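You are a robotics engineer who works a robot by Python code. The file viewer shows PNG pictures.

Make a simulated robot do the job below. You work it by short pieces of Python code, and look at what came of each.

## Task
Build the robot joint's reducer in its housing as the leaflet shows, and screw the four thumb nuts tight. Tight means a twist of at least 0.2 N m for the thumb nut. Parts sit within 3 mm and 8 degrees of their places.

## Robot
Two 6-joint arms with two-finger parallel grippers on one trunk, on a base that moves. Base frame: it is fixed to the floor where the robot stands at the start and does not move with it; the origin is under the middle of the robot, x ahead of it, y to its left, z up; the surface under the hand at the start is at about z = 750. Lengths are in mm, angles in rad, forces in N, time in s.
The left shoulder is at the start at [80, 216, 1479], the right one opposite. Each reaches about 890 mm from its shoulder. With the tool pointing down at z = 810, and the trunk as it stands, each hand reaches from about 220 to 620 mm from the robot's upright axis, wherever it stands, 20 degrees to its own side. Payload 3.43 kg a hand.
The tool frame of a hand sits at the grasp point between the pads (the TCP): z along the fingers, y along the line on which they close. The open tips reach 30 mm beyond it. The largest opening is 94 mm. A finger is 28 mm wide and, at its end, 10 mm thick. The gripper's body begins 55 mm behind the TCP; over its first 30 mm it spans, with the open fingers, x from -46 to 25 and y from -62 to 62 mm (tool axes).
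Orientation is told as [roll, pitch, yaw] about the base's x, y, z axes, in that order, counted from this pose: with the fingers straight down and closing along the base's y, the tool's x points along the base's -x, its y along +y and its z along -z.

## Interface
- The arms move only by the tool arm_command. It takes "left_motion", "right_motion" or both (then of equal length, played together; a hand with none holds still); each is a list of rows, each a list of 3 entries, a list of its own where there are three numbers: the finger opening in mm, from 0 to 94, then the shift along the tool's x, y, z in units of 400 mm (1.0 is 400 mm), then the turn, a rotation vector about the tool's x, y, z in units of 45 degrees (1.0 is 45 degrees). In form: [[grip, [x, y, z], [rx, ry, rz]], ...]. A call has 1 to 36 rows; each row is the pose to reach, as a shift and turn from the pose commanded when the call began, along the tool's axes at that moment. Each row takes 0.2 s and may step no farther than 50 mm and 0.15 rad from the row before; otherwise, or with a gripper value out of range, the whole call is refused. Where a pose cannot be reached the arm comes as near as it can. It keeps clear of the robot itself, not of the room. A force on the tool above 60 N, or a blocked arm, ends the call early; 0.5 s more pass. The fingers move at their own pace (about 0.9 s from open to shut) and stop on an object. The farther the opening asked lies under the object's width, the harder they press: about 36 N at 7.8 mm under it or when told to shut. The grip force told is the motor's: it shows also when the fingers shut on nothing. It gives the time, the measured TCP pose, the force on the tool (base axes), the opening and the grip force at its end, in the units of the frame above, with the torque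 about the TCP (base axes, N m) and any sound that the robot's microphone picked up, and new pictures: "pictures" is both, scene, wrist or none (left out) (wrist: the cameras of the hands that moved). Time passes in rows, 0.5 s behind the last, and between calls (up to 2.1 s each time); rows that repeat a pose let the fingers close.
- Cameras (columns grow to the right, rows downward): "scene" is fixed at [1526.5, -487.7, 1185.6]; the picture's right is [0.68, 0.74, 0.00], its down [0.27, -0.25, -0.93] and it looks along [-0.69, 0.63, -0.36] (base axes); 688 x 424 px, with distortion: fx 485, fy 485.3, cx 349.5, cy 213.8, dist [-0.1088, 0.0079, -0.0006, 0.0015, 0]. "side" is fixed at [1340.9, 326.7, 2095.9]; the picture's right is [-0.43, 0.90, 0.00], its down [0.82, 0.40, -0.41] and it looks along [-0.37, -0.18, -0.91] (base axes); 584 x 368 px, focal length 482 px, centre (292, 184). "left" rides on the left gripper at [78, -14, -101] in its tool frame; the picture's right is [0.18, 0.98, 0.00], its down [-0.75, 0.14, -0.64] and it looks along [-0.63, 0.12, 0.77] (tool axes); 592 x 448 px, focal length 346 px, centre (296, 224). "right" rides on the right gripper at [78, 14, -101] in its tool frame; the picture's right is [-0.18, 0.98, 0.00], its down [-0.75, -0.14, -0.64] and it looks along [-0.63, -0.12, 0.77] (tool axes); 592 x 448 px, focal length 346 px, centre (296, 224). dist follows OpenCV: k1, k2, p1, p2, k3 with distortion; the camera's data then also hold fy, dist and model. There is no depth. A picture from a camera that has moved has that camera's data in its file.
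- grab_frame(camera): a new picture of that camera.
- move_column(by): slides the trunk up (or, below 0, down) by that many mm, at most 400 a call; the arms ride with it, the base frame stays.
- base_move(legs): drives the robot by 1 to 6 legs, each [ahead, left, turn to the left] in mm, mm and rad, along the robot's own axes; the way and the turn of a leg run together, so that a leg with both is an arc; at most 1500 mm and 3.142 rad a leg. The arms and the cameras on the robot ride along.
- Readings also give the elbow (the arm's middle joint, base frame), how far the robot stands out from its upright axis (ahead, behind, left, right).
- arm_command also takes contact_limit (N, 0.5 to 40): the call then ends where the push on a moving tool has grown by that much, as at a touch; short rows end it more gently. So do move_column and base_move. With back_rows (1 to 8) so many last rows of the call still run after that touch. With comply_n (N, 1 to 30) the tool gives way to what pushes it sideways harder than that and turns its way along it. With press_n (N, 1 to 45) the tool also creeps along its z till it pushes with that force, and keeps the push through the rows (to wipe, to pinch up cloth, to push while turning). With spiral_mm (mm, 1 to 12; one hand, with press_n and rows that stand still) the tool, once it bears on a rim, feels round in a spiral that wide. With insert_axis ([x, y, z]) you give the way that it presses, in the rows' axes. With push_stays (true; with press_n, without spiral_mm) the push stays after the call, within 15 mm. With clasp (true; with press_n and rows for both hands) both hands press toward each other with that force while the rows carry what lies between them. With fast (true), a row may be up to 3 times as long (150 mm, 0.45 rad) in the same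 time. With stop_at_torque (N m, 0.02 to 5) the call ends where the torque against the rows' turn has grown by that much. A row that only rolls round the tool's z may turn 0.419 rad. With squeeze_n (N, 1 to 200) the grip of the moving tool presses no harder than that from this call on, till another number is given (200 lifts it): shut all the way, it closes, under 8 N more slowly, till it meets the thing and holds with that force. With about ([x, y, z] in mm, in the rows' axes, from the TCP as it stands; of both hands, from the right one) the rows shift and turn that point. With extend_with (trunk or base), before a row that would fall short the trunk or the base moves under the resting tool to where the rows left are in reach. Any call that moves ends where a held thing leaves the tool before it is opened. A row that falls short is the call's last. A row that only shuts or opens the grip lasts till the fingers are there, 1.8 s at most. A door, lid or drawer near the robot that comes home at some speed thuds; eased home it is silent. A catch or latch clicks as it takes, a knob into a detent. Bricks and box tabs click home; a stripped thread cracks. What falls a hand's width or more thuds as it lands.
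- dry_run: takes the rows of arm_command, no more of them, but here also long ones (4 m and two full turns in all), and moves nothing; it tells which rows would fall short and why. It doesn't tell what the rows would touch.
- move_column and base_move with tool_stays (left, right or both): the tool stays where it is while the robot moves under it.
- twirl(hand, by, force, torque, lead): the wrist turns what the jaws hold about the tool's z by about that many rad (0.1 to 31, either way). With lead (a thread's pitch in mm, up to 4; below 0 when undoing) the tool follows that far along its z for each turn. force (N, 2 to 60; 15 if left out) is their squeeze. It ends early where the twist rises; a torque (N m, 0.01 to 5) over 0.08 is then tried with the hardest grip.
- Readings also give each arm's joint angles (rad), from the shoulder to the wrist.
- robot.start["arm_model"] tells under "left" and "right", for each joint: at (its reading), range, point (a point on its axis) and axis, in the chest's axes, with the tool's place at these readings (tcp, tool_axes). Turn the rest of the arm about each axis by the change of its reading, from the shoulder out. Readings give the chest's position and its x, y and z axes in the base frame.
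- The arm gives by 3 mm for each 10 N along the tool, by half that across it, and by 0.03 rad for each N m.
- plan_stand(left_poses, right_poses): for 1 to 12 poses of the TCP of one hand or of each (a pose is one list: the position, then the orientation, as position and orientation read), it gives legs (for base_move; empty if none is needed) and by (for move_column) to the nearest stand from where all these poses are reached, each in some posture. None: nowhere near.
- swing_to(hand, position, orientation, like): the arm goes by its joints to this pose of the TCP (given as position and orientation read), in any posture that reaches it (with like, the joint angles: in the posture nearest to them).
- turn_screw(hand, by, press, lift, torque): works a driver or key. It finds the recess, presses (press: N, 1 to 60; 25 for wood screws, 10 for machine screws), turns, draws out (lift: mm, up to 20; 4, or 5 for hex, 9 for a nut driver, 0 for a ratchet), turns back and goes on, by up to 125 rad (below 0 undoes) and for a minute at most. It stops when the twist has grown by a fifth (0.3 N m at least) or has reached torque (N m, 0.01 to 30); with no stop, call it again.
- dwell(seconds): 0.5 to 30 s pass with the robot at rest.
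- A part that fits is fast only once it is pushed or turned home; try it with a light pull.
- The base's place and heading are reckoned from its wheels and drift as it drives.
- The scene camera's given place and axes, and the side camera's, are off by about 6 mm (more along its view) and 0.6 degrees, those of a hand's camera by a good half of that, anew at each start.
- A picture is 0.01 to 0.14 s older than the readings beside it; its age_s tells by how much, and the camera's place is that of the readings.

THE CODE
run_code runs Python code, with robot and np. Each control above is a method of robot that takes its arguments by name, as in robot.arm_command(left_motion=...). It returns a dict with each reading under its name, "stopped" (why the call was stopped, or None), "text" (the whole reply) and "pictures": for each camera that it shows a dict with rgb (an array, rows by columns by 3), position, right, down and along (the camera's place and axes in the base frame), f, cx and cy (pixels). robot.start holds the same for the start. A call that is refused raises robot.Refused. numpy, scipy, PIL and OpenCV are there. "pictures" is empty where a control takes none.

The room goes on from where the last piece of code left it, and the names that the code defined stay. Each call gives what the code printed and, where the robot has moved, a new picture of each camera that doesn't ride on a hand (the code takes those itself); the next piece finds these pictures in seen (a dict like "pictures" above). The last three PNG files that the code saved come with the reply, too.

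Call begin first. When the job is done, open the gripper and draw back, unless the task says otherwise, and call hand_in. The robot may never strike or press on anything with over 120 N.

Request:
begin()

```text
The code runs in /workdir/runs/start0.
time: 0.0
left_position: [455.1, 282.3, 976.9]
left_orientation: [0.001, -0.001, 0.001]
left_contact_force: [0.1, 0.2, 0.5]
left_wrist_torque: [0.0, -0.01, 0.0]
left_width: 94.1
left_grasp_force: 0.0
left_joint angles: [0.176, 0.077, 0.0, 1.801, 0.0, -1.88, -0.176]
left_elbow: [141.5, 226.7, 1121.4]
right_position: [558.0, -165.2, 1048.7]
right_orientation: [0.002, -0.001, 0.001]
right_contact_force: [0.9, -0.1, -0.6]
right_wrist_torque: [0.0, 0.01, -0.02]
right_width: 94.1
right_grasp_force: 0.1
right_joint angles: [-0.101, 0.396, 0.0, 1.588, 0.0, -1.984, 0.101]
right_elbow: [251.8, -200.2, 1162.3]
trunk travel left (down, up): [-811.0, 29.0]
robot x, y, heading: [2.2, 2.0, 0.005]
stands out: [604.0, 332.0, 344.0, 304.0]
chest position: [0.1, 0.2, 1479.4]
chest axes: [[1.0, 0.0, -0.0002], [0.0, 1.0, 0.0], [0.0002, 0.0, 1.0]]
at 0 s; pictures: scene, side
```

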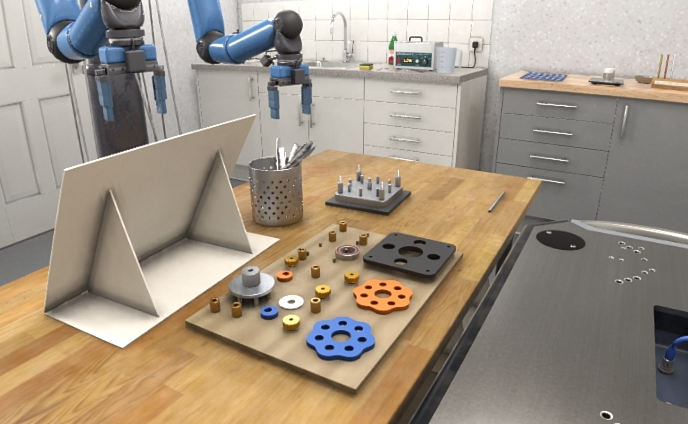

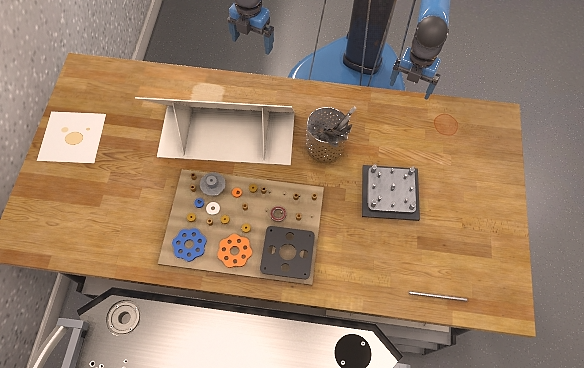

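```python
from PIL import Image
import cv2, json
print(robot.start.keys())
print({k:v for k,v in robot.start.items() if k not in ('pictures','text')})
for c in ['left','right']:
    r=robot.grab_frame(camera=c)
    p=r['pictures'][c]
    print({k:v for k,v in p.items() if k!='rgb'})
    Image.fromarray(p['rgb']).resize((1184,896),Image.LANCZOS).save(f'{c}.png')
print(r['text'])
p=robot.start['pictures']['scene']
print({k:v for k,v in p.items() if k!='rgb'})
p=robot.start['pictures']['side']
print({k:v for k,v in p.items() if k!='rgb'})
Image.fromarray(p['rgb'][140:300,140:440]).resize((1500,800),Image.LANCZOS).save('side.png')
```

```text
dict_keys(['stopped', 'text', 'time', 'left_position', 'left_orientation', 'left_contact_force', 'left_wrist_torque', 'left_width', 'left_grasp_force', 'left_joint angles', 'left_elbow', 'right_position', 'right_orientation', 'right_contact_force', 'right_wrist_torque', 'right_width', 'right_grasp_force', 'right_joint angles', 'right_elbow', 'trunk travel left (down, up)', 'robot x, y, heading', 'stands out', 'chest position', 'chest axes', 'pictures', 'arm_model'])
{'stopped': None, 'time': 0.0, 'left_position': [455.1, 282.3, 976.9], 'left_orientation': [0.001, -0.001, 0.001], 'left_contact_force': [0.1, 0.2, 0.5], 'left_wrist_torque': [0.0, -0.01, 0.0], 'left_width': 94.1, 'left_grasp_force': 0.0, 'left_joint angles': [0.176, 0.077, 0.0, 1.801, 0.0, -1.88, -0.176], 'left_elbow': [141.5, 226.7, 1121.4], 'right_position': [558.0, -165.2, 1048.7], 'right_orientation': [0.002, -0.001, 0.001], 'right_contact_force': [0.9, -0.1, -0.6], 'right_wrist_torque': [0.0, 0.01, -0.02], 'right_width': 94.1, 'right_grasp_force': 0.1, 'right_joint angles': [-0.101, 0.396, 0.0, 1.588, 0.0, -1.984, 0.101], 'right_elbow': [251.8, -200.2, 1162.3], 'trunk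 travel left (down, up)': [-811.0, 29.0], 'robot x, y, heading': [2.2, 2.0, 0.005], 'stands out': [604.0, 332.0, 344.0, 304.0], 'chest position': [0.1, 0.2, 1479.4], 'chest axes': [[1.0, 0.0, -0.0002], [0.0, 1.0, 0.0], [0.0002, 0.0, 1.0]], 'arm_model': {'left': {'at': [0.17558, 0.07732, 0.0, 1.80153, 0.0, -1.87885, -0.17558], 'range': [[-1.8675, 1.8675], [-1.15192, 2.16421], [0.0, 0.0], [0.03491, 2.56563], [-2.86234, 2.86234], [-2.00713, 2.00713], [-3.00197, 3.00197]], 'point': [[79.6, 215.6, 102.1], [79.7, 215.6, 0.2], [88.0, 217.1, -108.2], [143.6, 226.9, -358.3], [250.0, 245.8, -362.7], [452.6, 281.7, -297.2], [452.6, 281.7, -367.2]], 'axis': [[-0.0002, 0.0, 1.0], [0.1746, -0.9846, 0.0], [0.0, 0.0, 0.0], [0.1746, -0.9846, 0.0], [-0.9382, -0.1664, -0.3034], [0.1747, -0.9846, 0.0], [-0.0002, -0.0001, 1.0]], 'slides': [False, False, False, False, False, False, False], 'tcp': [452.6, 281.8, -502.2], 'tool_axes': [[-1.0, -0.0001, -0.0002], [-0.0001, 1.0, 0.0001], [0.0002, 0.0001, -1.0]]}, 'right': {'at': [-0.10123, 0.39689, 0.0, 1.5879, 0.0, -1.98479, 0.10123], 'range': [[-1.8675, 1.8675], [-1.15192, 2.16421], [0.0, 0.0], [0.03491, 2.56563], [-2.86234, 2.86234], [-2.00713, 2.00713], [-3.00197, 3.00197]], 'point': [[79.6, -215.7, 102.1], [79.7, -215.7, 0.2], [121.5, -211.4, -100.0], [253.1, -198.0, -319.7], [360.4, -187.1, -312.7], [557.1, -167.2, -225.8], [557.1, -167.2, -295.8]], 'axis': [[0.0002, 0.0, -1.0], [0.1011, -0.9949, 0.0], [0.0, 0.0, 0.0], [0.1011, -0.9949, 0.0], [0.9108, 0.0925, 0.4024], [0.1011, -0.9949, 0.0], [0.0002, 0.0, -1.0]], 'slides': [False, False, False, False, False, False, False], 'tcp': [557.2, -167.2, -430.8], 'tool_axes': [[-1.0, 0.0, -0.0002], [0.0, 1.0, 0.0], [0.0002, 0.0, -1.0]]}}}
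{'position': array([ 375.8,  266.8, 1075.8]), 'right': array([-0.1841,  0.9829, -0.0019]), 'down': array([0.7536, 0.1424, 0.6417]), 'along': array([ 0.631 ,  0.1166, -0.767 ]), 'f': 346.4, 'cx': 296.0, 'cy': 224.0, 'age_s': 0.025}
{'position': array([ 480.5, -151.8, 1148.8]), 'right': array([1.839e-01, 9.829e-01, 6.000e-04]), 'down': array([ 0.7545, -0.1415,  0.6408]), 'along': array([ 0.63  , -0.1175, -0.7677]), 'f': 346.4, 'cx': 296.0, 'cy': 224.0, 'age_s': 0.052}
taken
{'position': array([1526.5, -487.7, 1185.6]), 'right': array([0.6759, 0.737 , 0.    ]), 'down': array([ 0.2681, -0.2458, -0.9315]), 'along': array([-0.6865,  0.6296, -0.3637]), 'f': 485.0, 'cx': 349.5, 'cy': 213.8, 'fy': 485.3, 'dist': array([-0.1088,  0.0079, -0.0006,  0.0015,  0.    ]), 'model': 'radial', 'age_s': 0.07}
{'position': array([1340.9,  326.7, 2095.9]), 'right': array([-0.4349,  0.9005,  0.    ]), 'down': array([ 0.8211,  0.3965, -0.4106]), 'along': array([-0.3698, -0.1786, -0.9118]), 'f': 482.4, 'cx': 292.0, 'cy': 184.0, 'age_s': 0.103}
at 0 s; pictures: left.png, right.png, side.png
```

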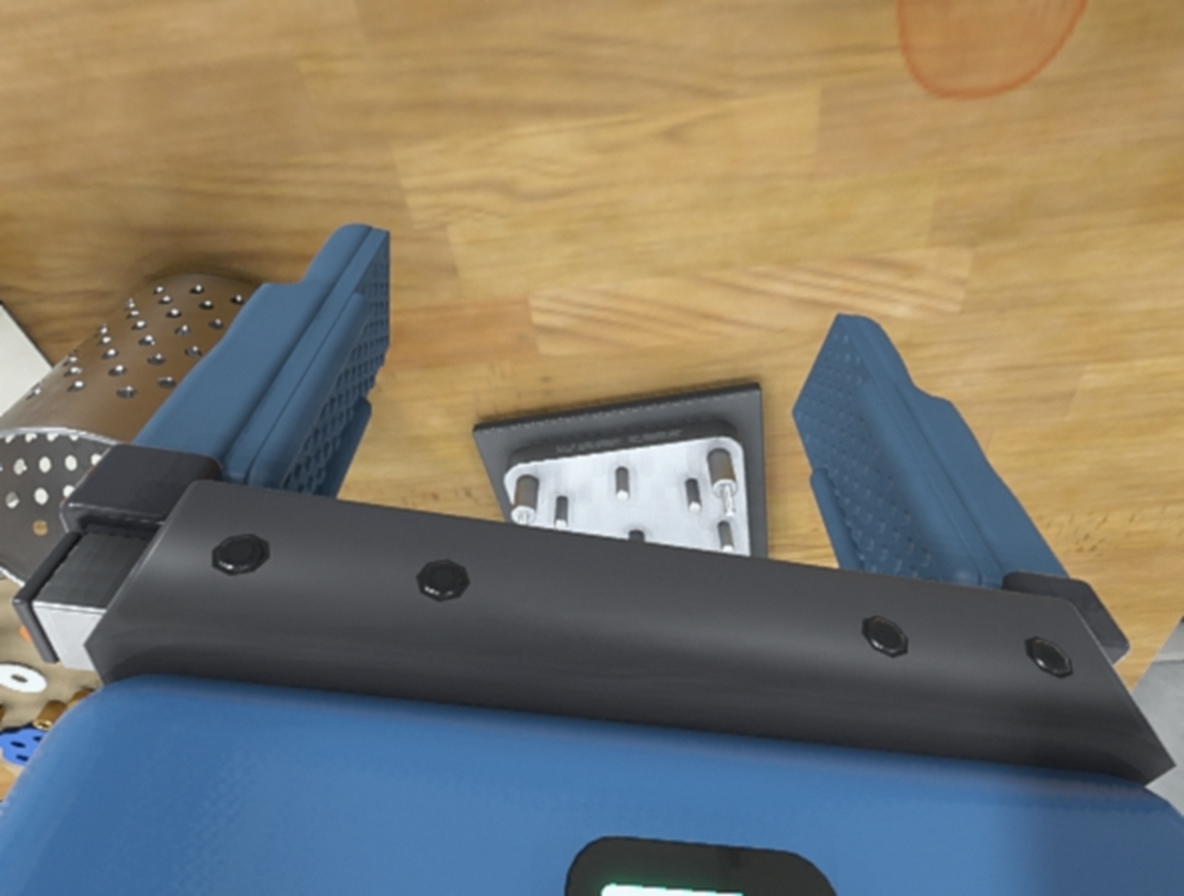

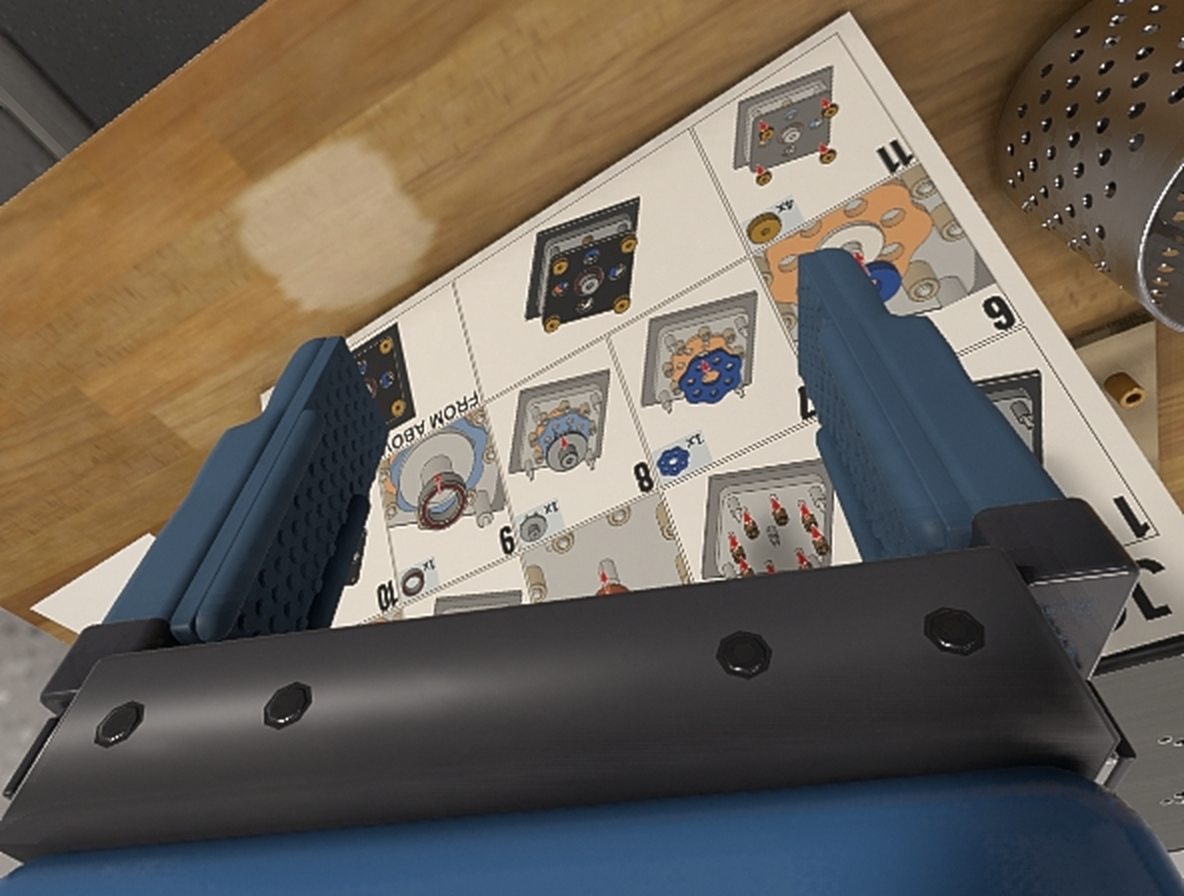

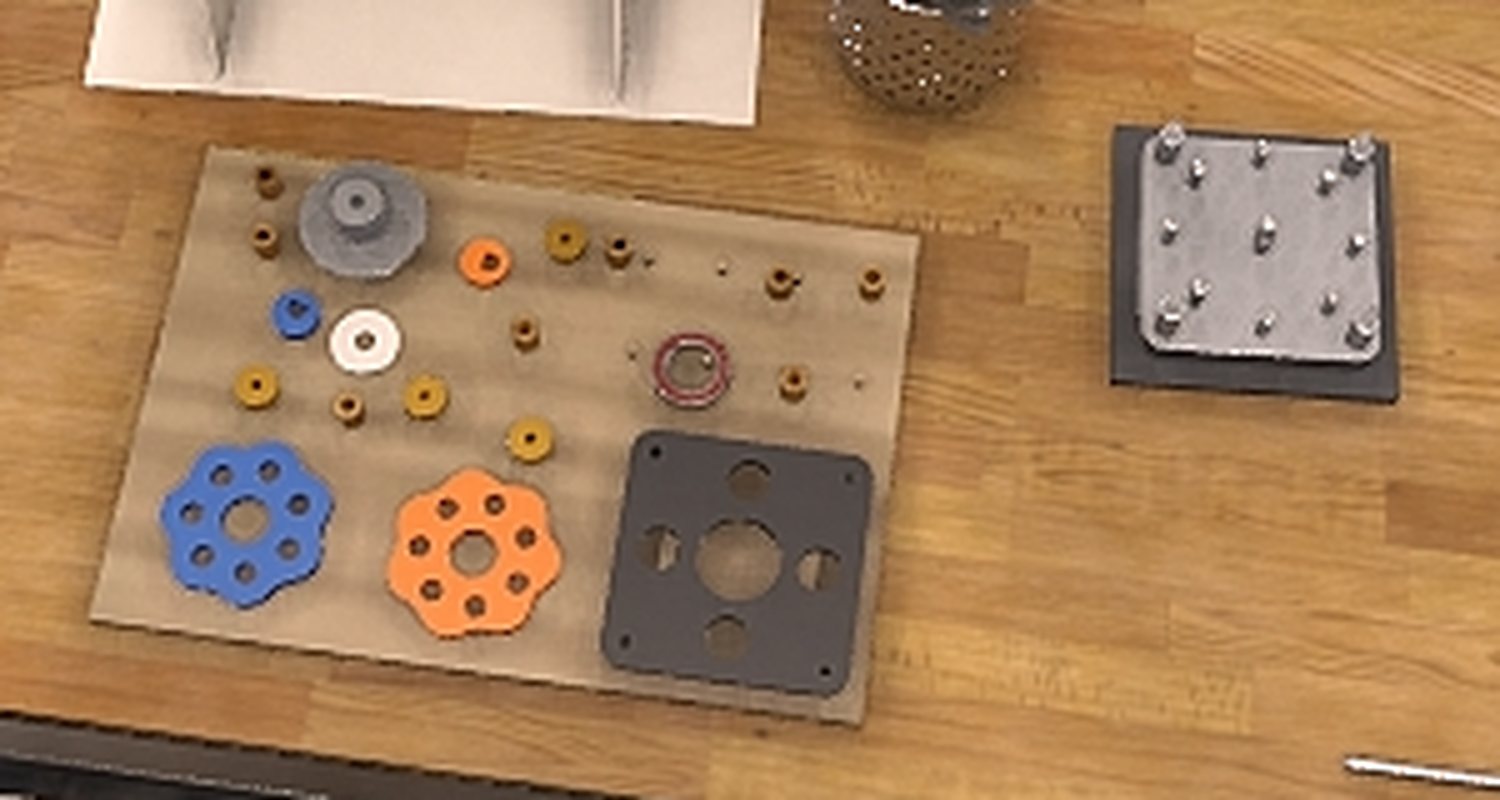

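```python
from scipy.spatial.transform import Rotation as Rot
np.set_printoptions(precision=2,suppress=True,linewidth=160)
R0=np.diag([-1.,1,-1])
def rpy2R(o): return Rot.from_euler('xyz',o).as_matrix()@R0
def R2rpy(R): return Rot.from_matrix(R@R0.T).as_euler('xyz')
def ray(p,u,v):
    if 'dist' in p:
        K=np.array([[p['f'],0,p['cx']],[0,p['fy'],p['cy']],[0,0,1]])
        x,y=cv2.undistortPoints(np.array([[[u,v]]],float),K,p['dist'])[0,0]
    else:
        x=(u-p['cx'])/p['f'];y=(v-p['cy'])/p['f']
    d=p['along']+x*p['right']+y*p['down']
    return d/np.linalg.norm(d)
def bp(p,u,v,z):
    d=ray(p,u,v); return p['position']+d*(z-p['position'][2])/d[2]
def proj(p,X):
    X=np.asarray(X,float)-p['position']
    z=X@p['along'];x=X@p['right']/z;y=X@p['down']/z
    if 'dist' in p:
        k1,k2,p1,p2,k3=p['dist'];r2=x*x+y*y;f=1+k1*r2+k2*r2*r2
        x,y=x*f+2*p1*x*y+p2*(r2+2*x*x),y*f+p1*(r2+2*y*y)+2*p2*x*y
    return np.stack([p['cx']+p['f']*x,p['cy']+p.get('fy',p['f'])*y],-1)
def tri(obs):
    A=np.zeros((3,3));b=np.zeros(3)
    for p,u,v in obs:
        d=ray(p,u,v);M=np.eye(3)-np.outer(d,d);A+=M;b+=M@p['position']
    X=np.linalg.solve(A,b)
    return X,[np.linalg.norm(np.cross(X-p['position'],ray(p,u,v))) for p,u,v in obs]
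sd=robot.start['pictures']['side'];sc=robot.start['pictures']['scene']
for n,(u,v) in dict(trayTL=(181.6,169.4),trayTR=(324,187),trayBR=(312.4,285),trayBL=(158,264),hTL=(363,165),hTR=(418,168.5),hBR=(420,220),hBL=(362,216.5),
   standBL=(157,157),standBR=(291,165),tabTL=(66,53),tabTR=(520,103),tabBR=(536,336),tabBL=(0,264),cup=(326,145),pen=(438,296)).items():
    print(n,bp(sd,u,v,750))
print('leaf top L',tri([(sd,135,98),(sc,64,170)]))
print('leaf top R',tri([(sd,293,107),(sc,256,115)]))
print('stand BL',tri([(sd,157,157),(sc,123,347)]))
print('stand BR',tri([(sd,291,165),(sc,280,239)]))
print('tray BL',tri([(sd,158,264),(sc,356,390)]))
print('cup top',tri([(sd,328,124),(sc,276,164)]))
print(bp(sc,43,313,750))
```

```text
trayTL [ 899.25 -266.93  750.  ]
trayTR [761.62 155.36 750.  ]
trayBR [1049.16  249.13  750.  ]
trayBL [1185.93 -171.87  750.  ]
hTL [640.4  234.01 750.  ]
hTR [577.38 392.4  750.  ]
hBR [735.5  455.13 750.  ]
hBL [799.96 296.3  750.  ]
standBL [ 895.63 -358.95  750.  ]
standBR [737.94  32.04 750.  ]
tabTL [ 686.65 -864.23  750.  ]
tabTR [202.01 614.82 750.  ]
tabBR [912.96 846.11 750.  ]
tabBL [1381.58 -576.97  750.  ]
cup [625.77 101.23 750.  ]
pen [925.57 575.26 750.  ]
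leaf top L (array([ 860.43, -369.25, 1021.78]), [np.float64(1.1142473361285765), np.float64(1.114247336128822)])
leaf top R (array([ 702.55,   20.54, 1021.81]), [np.float64(1.829864591828866), np.float64(1.829864591828928)])
stand BL (array([ 900.14, -351.96,  764.95]), [np.float64(0.6496850332918337), np.float64(0.6496850332920716)])
stand BR (array([743.11,  34.03, 764.72]), [np.float64(1.7033566724898712), np.float64(1.7033566724899192)])
tray BL (array([1187.48, -164.96,  770.1 ]), [np.float64(0.8986582170918853), np.float64(0.8986582170922938)])
cup top (array([637.19, 102.66, 894.42]), [np.float64(0.40385430743503586), np.float64(0.4038543074349583)])
[ 693.83 -423.41  750.  ]
at 0 s; pictures: none, as the robot has not moved
```

```python
ST={'r':robot.start}
def upd(r):
    if 'left_position' in r: ST['r']=r
    return r
def pose(h):
    r=ST['r'];return np.array(r[h+'_position'],float),rpy2R(r[h+'_orientation'])
GR={'left':94.,'right':94.}
def brief(r,h=None):
    for hh in ([h] if h else ['left','right']):
        print(hh,'p',r[hh+'_position'],'o',r[hh+'_orientation'],'F',r[hh+'_contact_force'],'T',r[hh+'_wrist_torque'],'w',r[hh+'_width'],'g',r[hh+'_grasp_force'])
    ex={k:v for k,v in r.items() if not k.startswith(('left_','right_')) and k not in('text','pictures','chest axes','stands out','trunk travel left (down, up)','robot x, y, heading','chest position')}
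    print('  ',ex)
def mkrows(p0,Ra,way,g,step=40,astep=0.12):
    # way: list of (p,R) absolute; rows relative to (p0,Ra)
    rows=[];pp,Rp=p0,Ra
    for p,R in way:
        rv=Rot.from_matrix(Rp.T@R).as_rotvec()
        n=max(1,int(np.ceil(np.linalg.norm(p-pp)/step)),int(np.ceil(np.linalg.norm(rv)/astep)))
        for i in range(1,n+1):
            pi=pp+(p-pp)*i/n;Ri=Rp@Rot.from_rotvec(rv*i/n).as_matrix()
            rows.append([float(g),list(map(float,Ra.T@(pi-p0)/400)),list(map(float,Rot.from_matrix(Ra.T@Ri).as_rotvec()/(np.pi/4)))])
        pp,Rp=p,R
    return rows
def goto(h,p,R=None,g=None,step=40,astep=0.12,dry=False,quiet=False,**kw):
    p0,Ra=pose(h)
    if R is None:R=Ra
    if g is not None and not dry: GR[h]=g
    rows=mkrows(p0,Ra,[(np.array(p,float),R)],GR[h],step,astep)
    assert len(rows)<=36,len(rows)
    if dry:
        r=robot.dry_run(**{h+'_motion':rows});print(r['text']);return r
    r=upd(robot.arm_command(**{h+'_motion':rows},**kw))
    if not quiet or r['stopped']: brief(r,h)
    return r
TH=np.radians(18.2)
N=np.array([np.cos(TH),np.sin(TH),0]);T=np.array([-np.sin(TH),np.cos(TH),0]);Z=np.array([0,0,1.])
def W(n,t,z): return n*N+t*T+z*Z
def NT(p): p=np.asarray(p);return np.array([p@N,p@T,p[2]])
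def ori(yaw,pitch=0,roll=0): # degrees; pitch>0 leans fingers forward
    return Rot.from_euler('xyz',[roll,-pitch,yaw],degrees=True).as_matrix()@R0
CAM={'left':np.array([78,-14,-101.]),'right':np.array([78,14,-101.])}
PIC={}
def snap(c,name=None,scale=2,rot=True):
    p=robot.grab_frame(camera=c)['pictures'][c]
    if c in CAM: p['tcp']=pose(c)
    if name:
        PIC[name]=p
    if scale:
        im=Image.fromarray(p['rgb']);im=im.resize((im.width*scale,im.height*scale),Image.LANCZOS)
        im.save((name or c)+'.png')
    return p
R=ori(22,35)
cam=W(360,-410,1090)
tp=cam-R@CAM['right'];print(tp,NT(tp))
goto('right',tp,R,dry=True)
for P in [W(800,-505,780),W(1000,-470,780),W(1000,-170,780),W(761,113,790)]:
    for h in ['left','right']:
        print(h,robot.plan_stand(**{h+'_poses':[[list(map(float,P)),[0,0,0.3]]]})['text'])
```

```text
[ 588.25 -244.39 1052.  ] [ 482.49 -415.9  1052.  ]
every row is in reach
Traceback (most recent call last):
  File "code3", line 59, in <module>
    print(h,robot.plan_stand(**{h+'_poses':[[list(map(float,P)),[0,0,0.3]]]})['text'])
            ~~~~~~~~~~~~~~~~^^^^^^^^^^^^^^^^^^^^^^^^^^^^^^^^^^^^^^^^^^^^^^^^^
Refused: a pose must be a list of 6 entries
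at 0 s; pictures: scene, side
```

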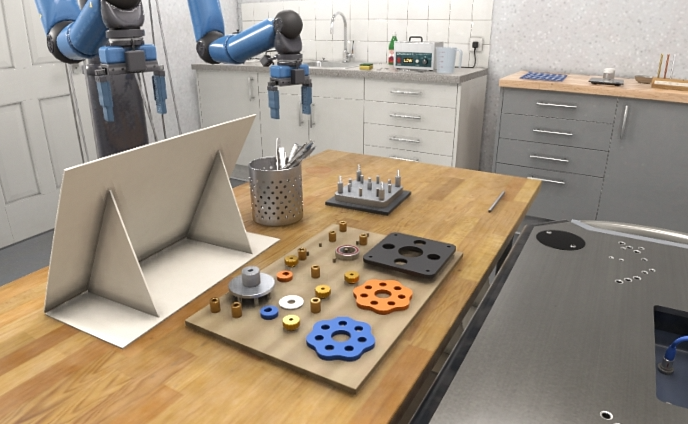

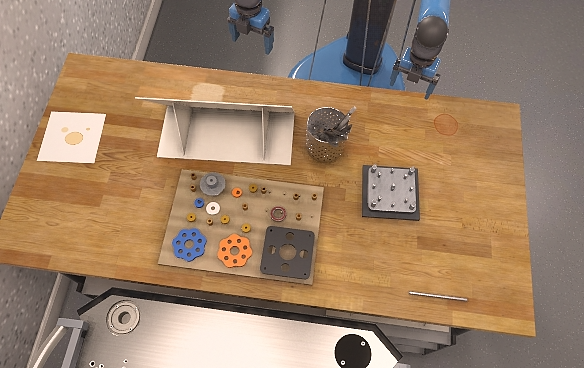

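```python
for P in [W(800,-505,780),W(1000,-470,780),W(1000,-170,780),W(761,113,790)]:
    for h in ['left','right']:
        print(h,robot.plan_stand(**{h+'_poses':[list(map(float,P))+[0,0,0.3]]})['text'])
goto('right',tp,R)
p=snap('right','leaf0',scale=0)
Image.fromarray(p['rgb'][::-1,::-1]).resize((1480,1120),Image.LANCZOS).save('a.png')
```

```text
left legs: [[375.0, -450.0, 0.0]]
by: -200.0
right legs: [[225.0, -75.0, 0.0], [0.0, 0.0, 0.524]]
by: -300.0
left legs: [[375.0, -450.0, 0.0], [0.0, 0.0, -0.524]]
by: -300.0
right legs: [[300.0, -225.0, 0.0], [0.0, 0.0, 1.047]]
by: -300.0
left legs: [[225.0, 0.0, 0.0], [0.0, 0.0, -1.047]]
by: -300.0
right legs: [[225.0, 0.0, 0.0], [0.0, 0.0, 1.047]]
by: -300.0
left legs: [[150.0, 75.0, 0.0]]
by: -200.0
right legs: [[150.0, 225.0, 0.0], [0.0, 0.0, 0.524]]
by: -200.0
right p [588.6, -245.6, 1052.2] o [-0.003, -0.611, 0.384] F [-1.3, 0.1, 0.3] T [0.02, 0.03, -0.01] w 94.1 g 0.1
   {'stopped': None, 'time': 1.7, "right joints allow a turn about the tool's z of": [3.491, -2.443]}
at 2 s; pictures: scene, side, a.png
```

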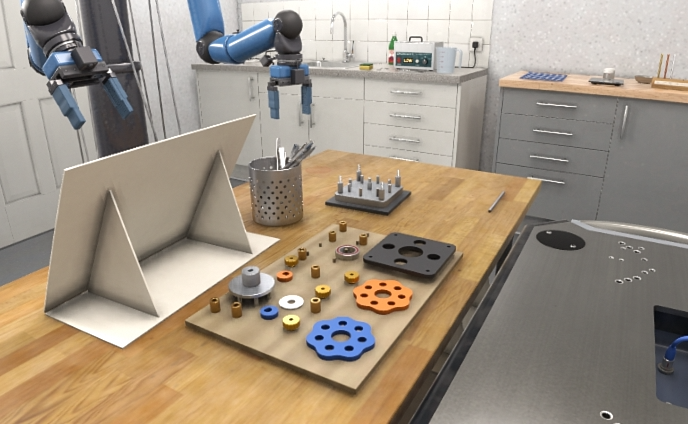

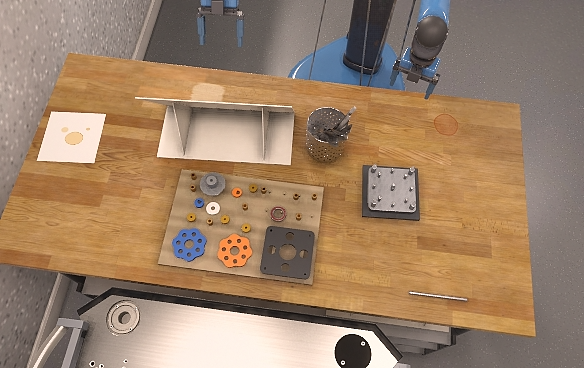

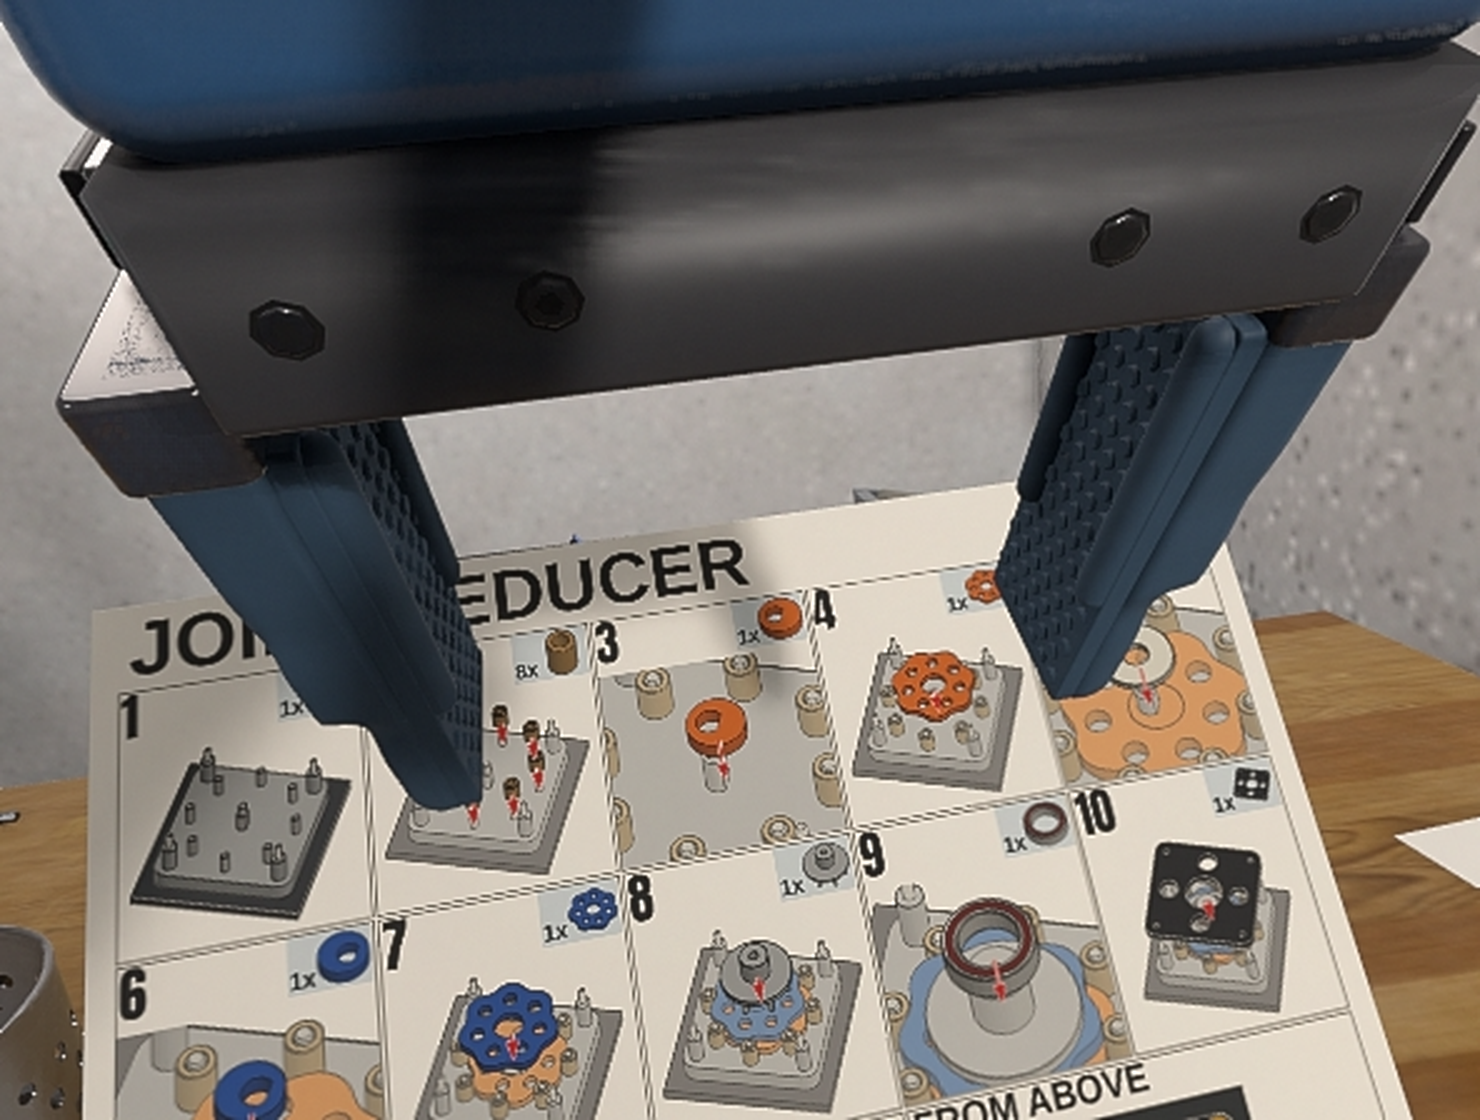

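```python
p0=dict(position=np.array([480.5,-151.8,1148.8]),right=np.array([.1839,.9829,.0006]),down=np.array([.7545,-.1415,.6408]),along=np.array([.63,-.1175,-.7677]),f=346.4,cx=296.,cy=224.)
p1=PIC['leaf0']
def ur(u,v,s=2.5): return 592-u/s,448-v/s
pts=[]
for a,b in [((657,492),(622,875)),((515,555),(855,833)),((1025,327),(118,968)),((487,403),(908,1110))]:
    X,e=tri([(p0,a[0]/2,a[1]/2),(p1,*ur(*b))]);print(NT(X),e);pts.append(X)
pts=np.array(pts);c=pts.mean(0);nn=np.linalg.svd(pts-c)[2][2];nn*=np.sign(nn[2]);print(NT(nn))
def onplane(p,u,v,c,nn):
    d=ray(p,u,v);return p['position']+d*((c-p['position'])@nn)/(d@nn)
print(NT(onplane(p1,*ur(92,610),c,nn)),NT(onplane(p0,424.5,6,c,nn)),NT(onplane(p0,131,198,c,nn)))
```

```text
[ 618.2  -374.91  915.69] [np.float64(0.7342187939150723), np.float64(0.7342187939151256)]
[ 622.51 -455.84  916.19] [np.float64(0.5129865257859032), np.float64(0.5129865257858276)]
[ 610.61 -213.36  913.01] [np.float64(1.5255484924315725), np.float64(1.525548492431621)]
[ 584.69 -458.96  833.02] [np.float64(2.214630958202287), np.float64(2.214630958202223)]
[-0.91 -0.04  0.41]
[ 658.75 -208.78 1019.93] [ 524.24 -203.66  723.67] [ 550.31 -644.12  739.79]
at 2 s; pictures: none, as the robot has not moved
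```

```python
LC=c.copy();LN=nn.copy()
LU=np.cross(Z,LN);LU/=np.linalg.norm(LU)   # to the right as seen from the front
LV=np.cross(LN,LU)  # up
LO=pts[2].copy() # corner at top-left of panel 6
print(NT(LU),NT(LV))
def leafpose(u,v,d=205,pitch=42,off=22):
    R=ori(20.5,pitch)
    # direction 'off' deg from tool z toward -x
    dirv=R@np.array([-np.sin(np.radians(off)),-0.05,np.cos(np.radians(off))])
    P=LO+u*LU+v*LV
    cam=P+dirv*d/(dirv@LN)
    tp=cam-R@CAM['right']
    tips=[tp+R@np.array([x,y,30]) for x in(-14,14) for y in(-57,57)]
    return tp,R,min((t-LC)@LN for t in tips)
def rect(p,u0,u1,v0,v1,s=8):
    uu,vv=np.meshgrid(np.arange(u0,u1,1/s),np.arange(v1,v0,-1/s))
    X=LO+uu[...,None]*LU+vv[...,None]*LV
    q=proj(p,X).astype(np.float32)-0.5
    return cv2.remap(p['rgb'],q[...,0],q[...,1],cv2.INTER_CUBIC)
ims=[]
for i,u in enumerate([122,203,284,365]):
    tp,R,cl=leafpose(u,42,d=190);print(NT(tp),cl)
    goto('right',tp,R,quiet=True)
    p=snap('right',f'L1_{i}',scale=0)
    ims.append(rect(p,u-50,u+50,-5,92))
Image.fromarray(np.hstack(ims[:2])).save('a.png');Image.fromarray(np.hstack(ims[2:])).save('b.png')
print(ST['r']['right_elbow'])
```

```text
[ 0.04 -1.    0.  ] [0.41 0.02 0.91]
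[ 588.02 -340.82 1011.74] 32.89589195666599
[ 591.47 -421.75 1011.74] 32.89589195666599
[ 594.92 -502.68 1011.74] 32.89589195666597
[ 598.37 -583.6  1011.74] 32.895891956666055
[327.9, -308.2, 1225.9]
at 6 s; pictures: scene, side, a.png, b.png
```

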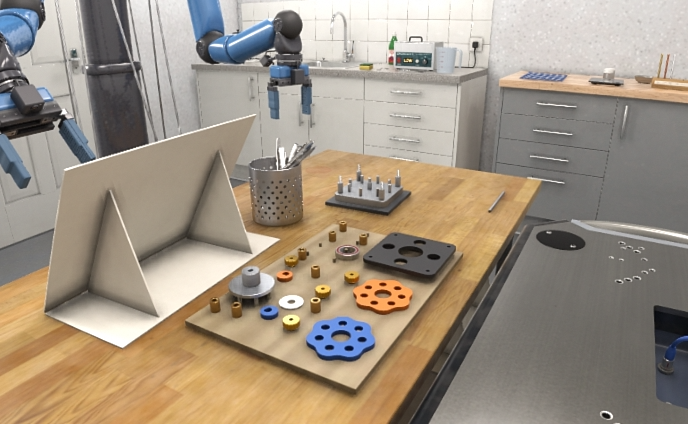

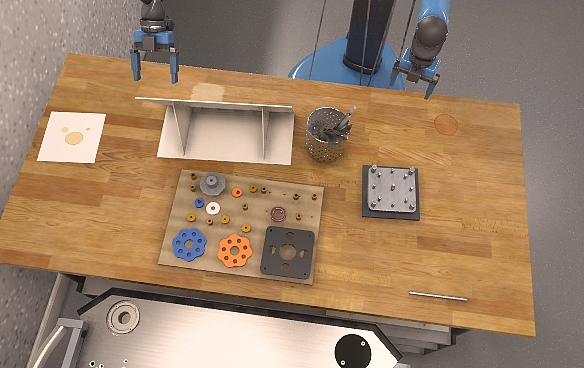

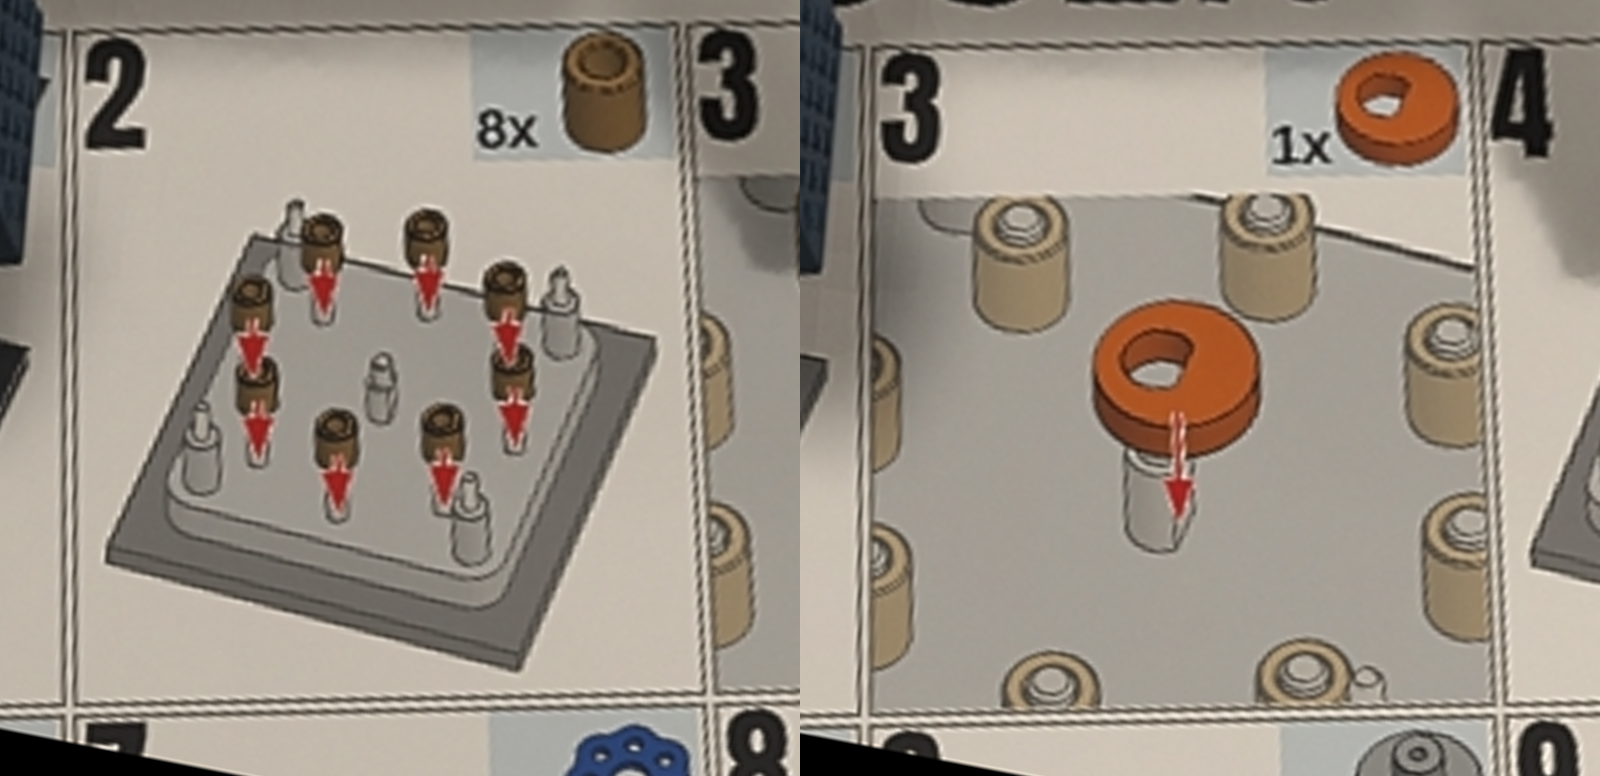

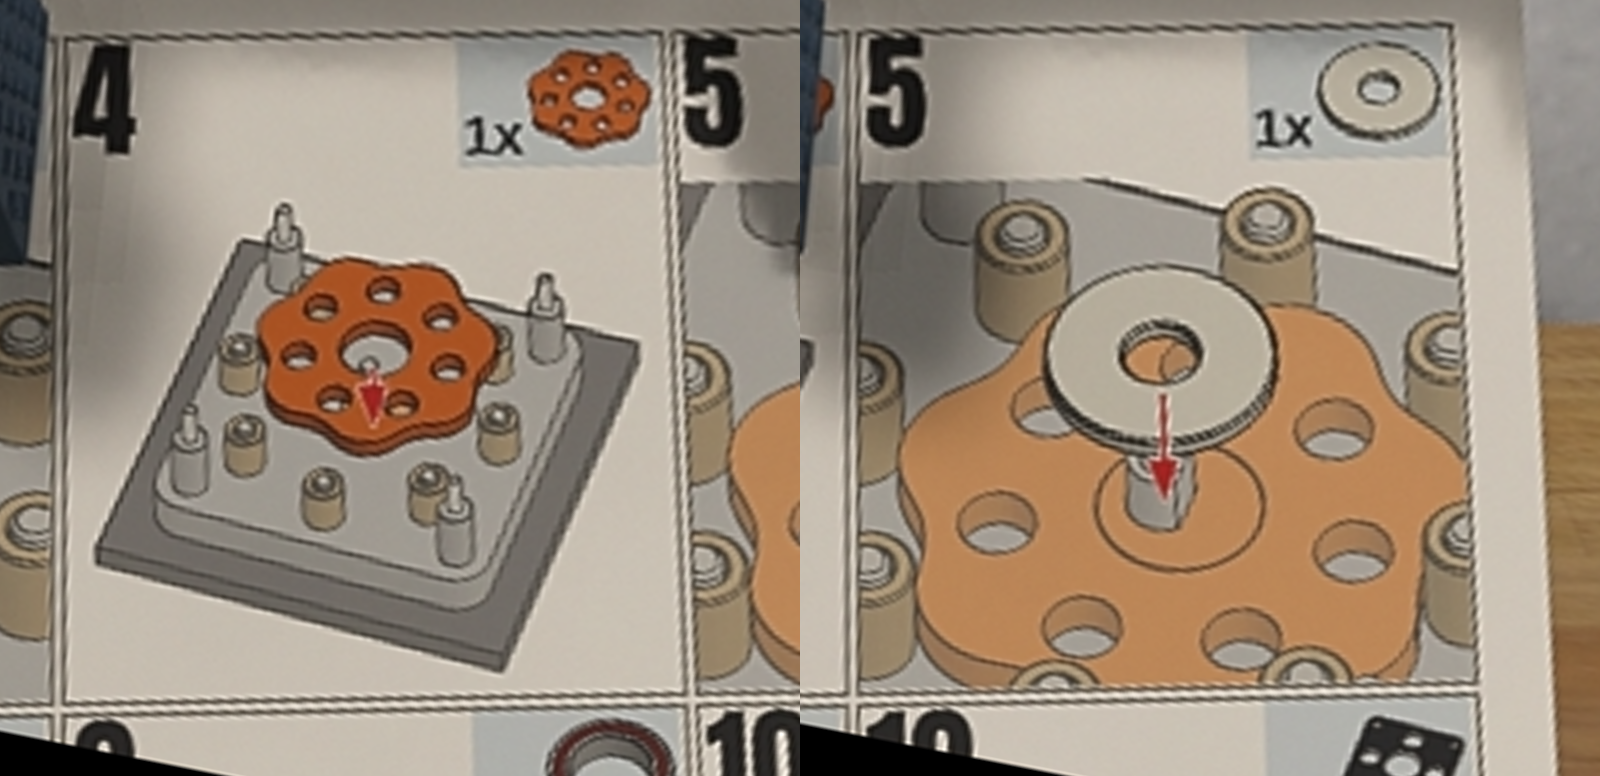

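```python
ims={}
for i,u in list(enumerate([41,122,203,284,365]))[::-1]:
    tp,R,cl=leafpose(u,-46,d=190,pitch=40)
    goto('right',tp,R,quiet=True)
    p=snap('right',f'L2_{i}',scale=0)
    ims[i]=rect(p,u-48,u+48,-92,6)
    print(NT(tp),cl,ST['r']['right_elbow'])
tp,R,cl=leafpose(41,42,d=190);goto('right',tp,R,quiet=True);p=snap('right','L1_a',scale=0);ims[5]=rect(p,-7,89,-6,92)
for n,(a,b) in zip('abc',[(0,1),(2,3),(4,5)]): Image.fromarray(np.hstack([ims[a],ims[b]])).save(n+'.png')
```

```text
[ 563.96 -585.06  933.27] 31.88274515786105 [329.2, -315.6, 1232.0]
[ 560.51 -504.13  933.27] 31.88274515786097 [266.5, -267.1, 1172.6]
[ 557.06 -423.2   933.27] 31.8827451578609 [224.3, -234.9, 1149.2]
[ 553.61 -342.28  933.27] 31.882745157861013 [190.0, -212.2, 1131.9]
[ 550.16 -261.35  933.27] 31.88274515786092 [171.8, -193.3, 1126.5]
at 14 s; pictures: scene, side, a.png, b.png, c.png
```

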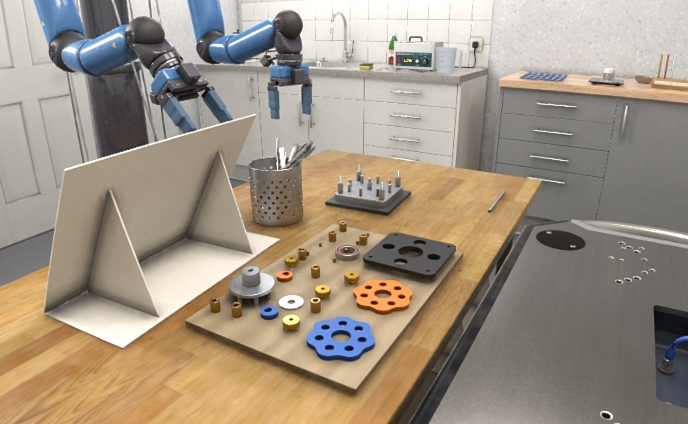

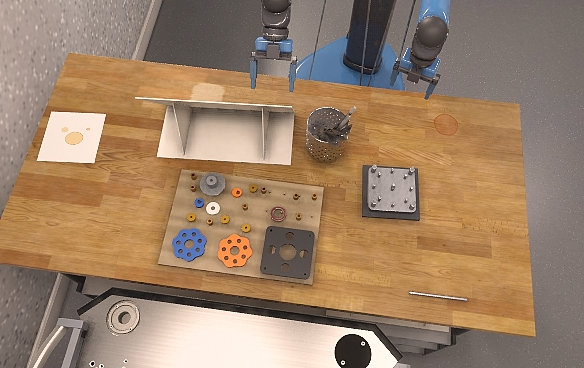

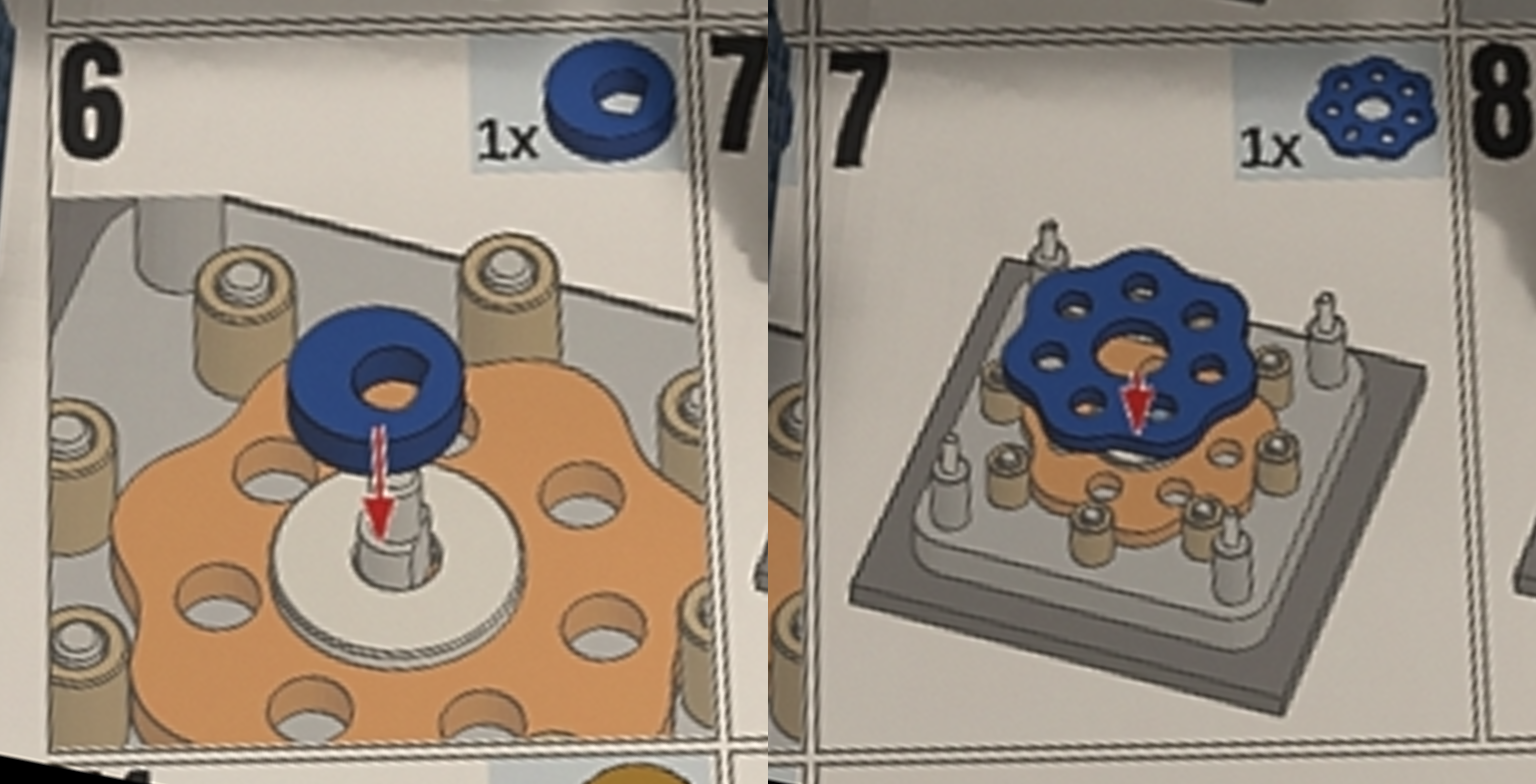

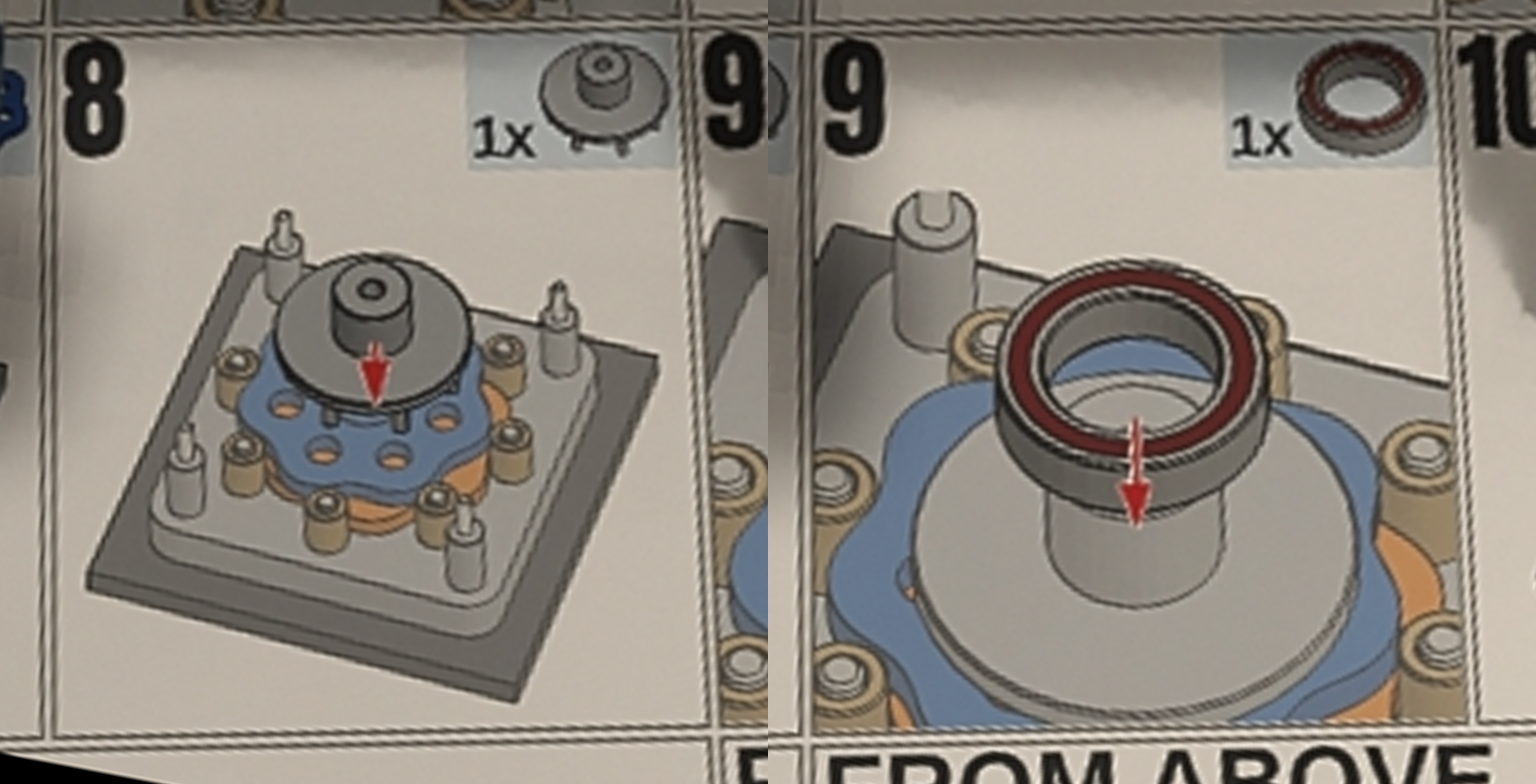

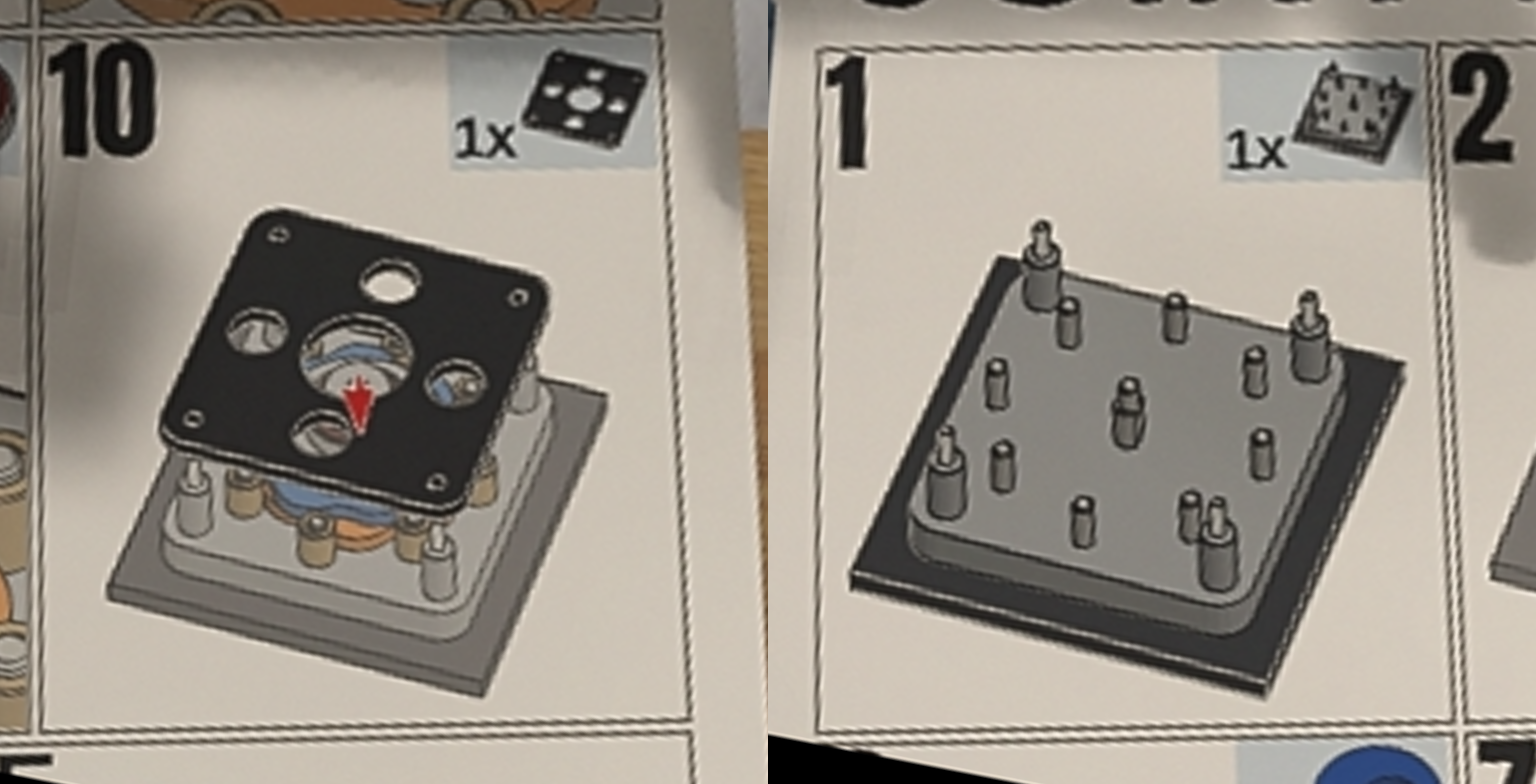

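```python
tp,R,cl=leafpose(41,-46,d=200,pitch=40);goto('right',tp,R,quiet=True)
ims=[]
for i,u in enumerate([41,162,324]):
    tp,R,cl=leafpose(u,-128,d=195,pitch=38)
    print(NT(tp),cl)
    goto('right',tp,R,quiet=True)
    p=snap('right',f'L3_{i}',scale=0)
    w=48 if i==0 else 85
    Image.fromarray(rect(p,u-w,u+w,-178,-78)).save('abc'[i]+'.png')
    print(ST['r']['right_position'],ST['r']['right_elbow'])
```

```text
[ 513.73 -262.62  862.83] 36.061983410041805
[569.5, -90.1, 862.8] [154.5, -200.5, 1123.4]
[ 518.88 -383.51  862.83] 36.06198341004179
[611.3, -201.5, 860.8] [194.9, -227.1, 1133.1]
[ 525.78 -545.36  862.83] 36.061983410041854
[668.5, -353.4, 864.8] [302.3, -300.2, 1206.0]
at 20 s; pictures: scene, side, a.png, b.png, c.png
```

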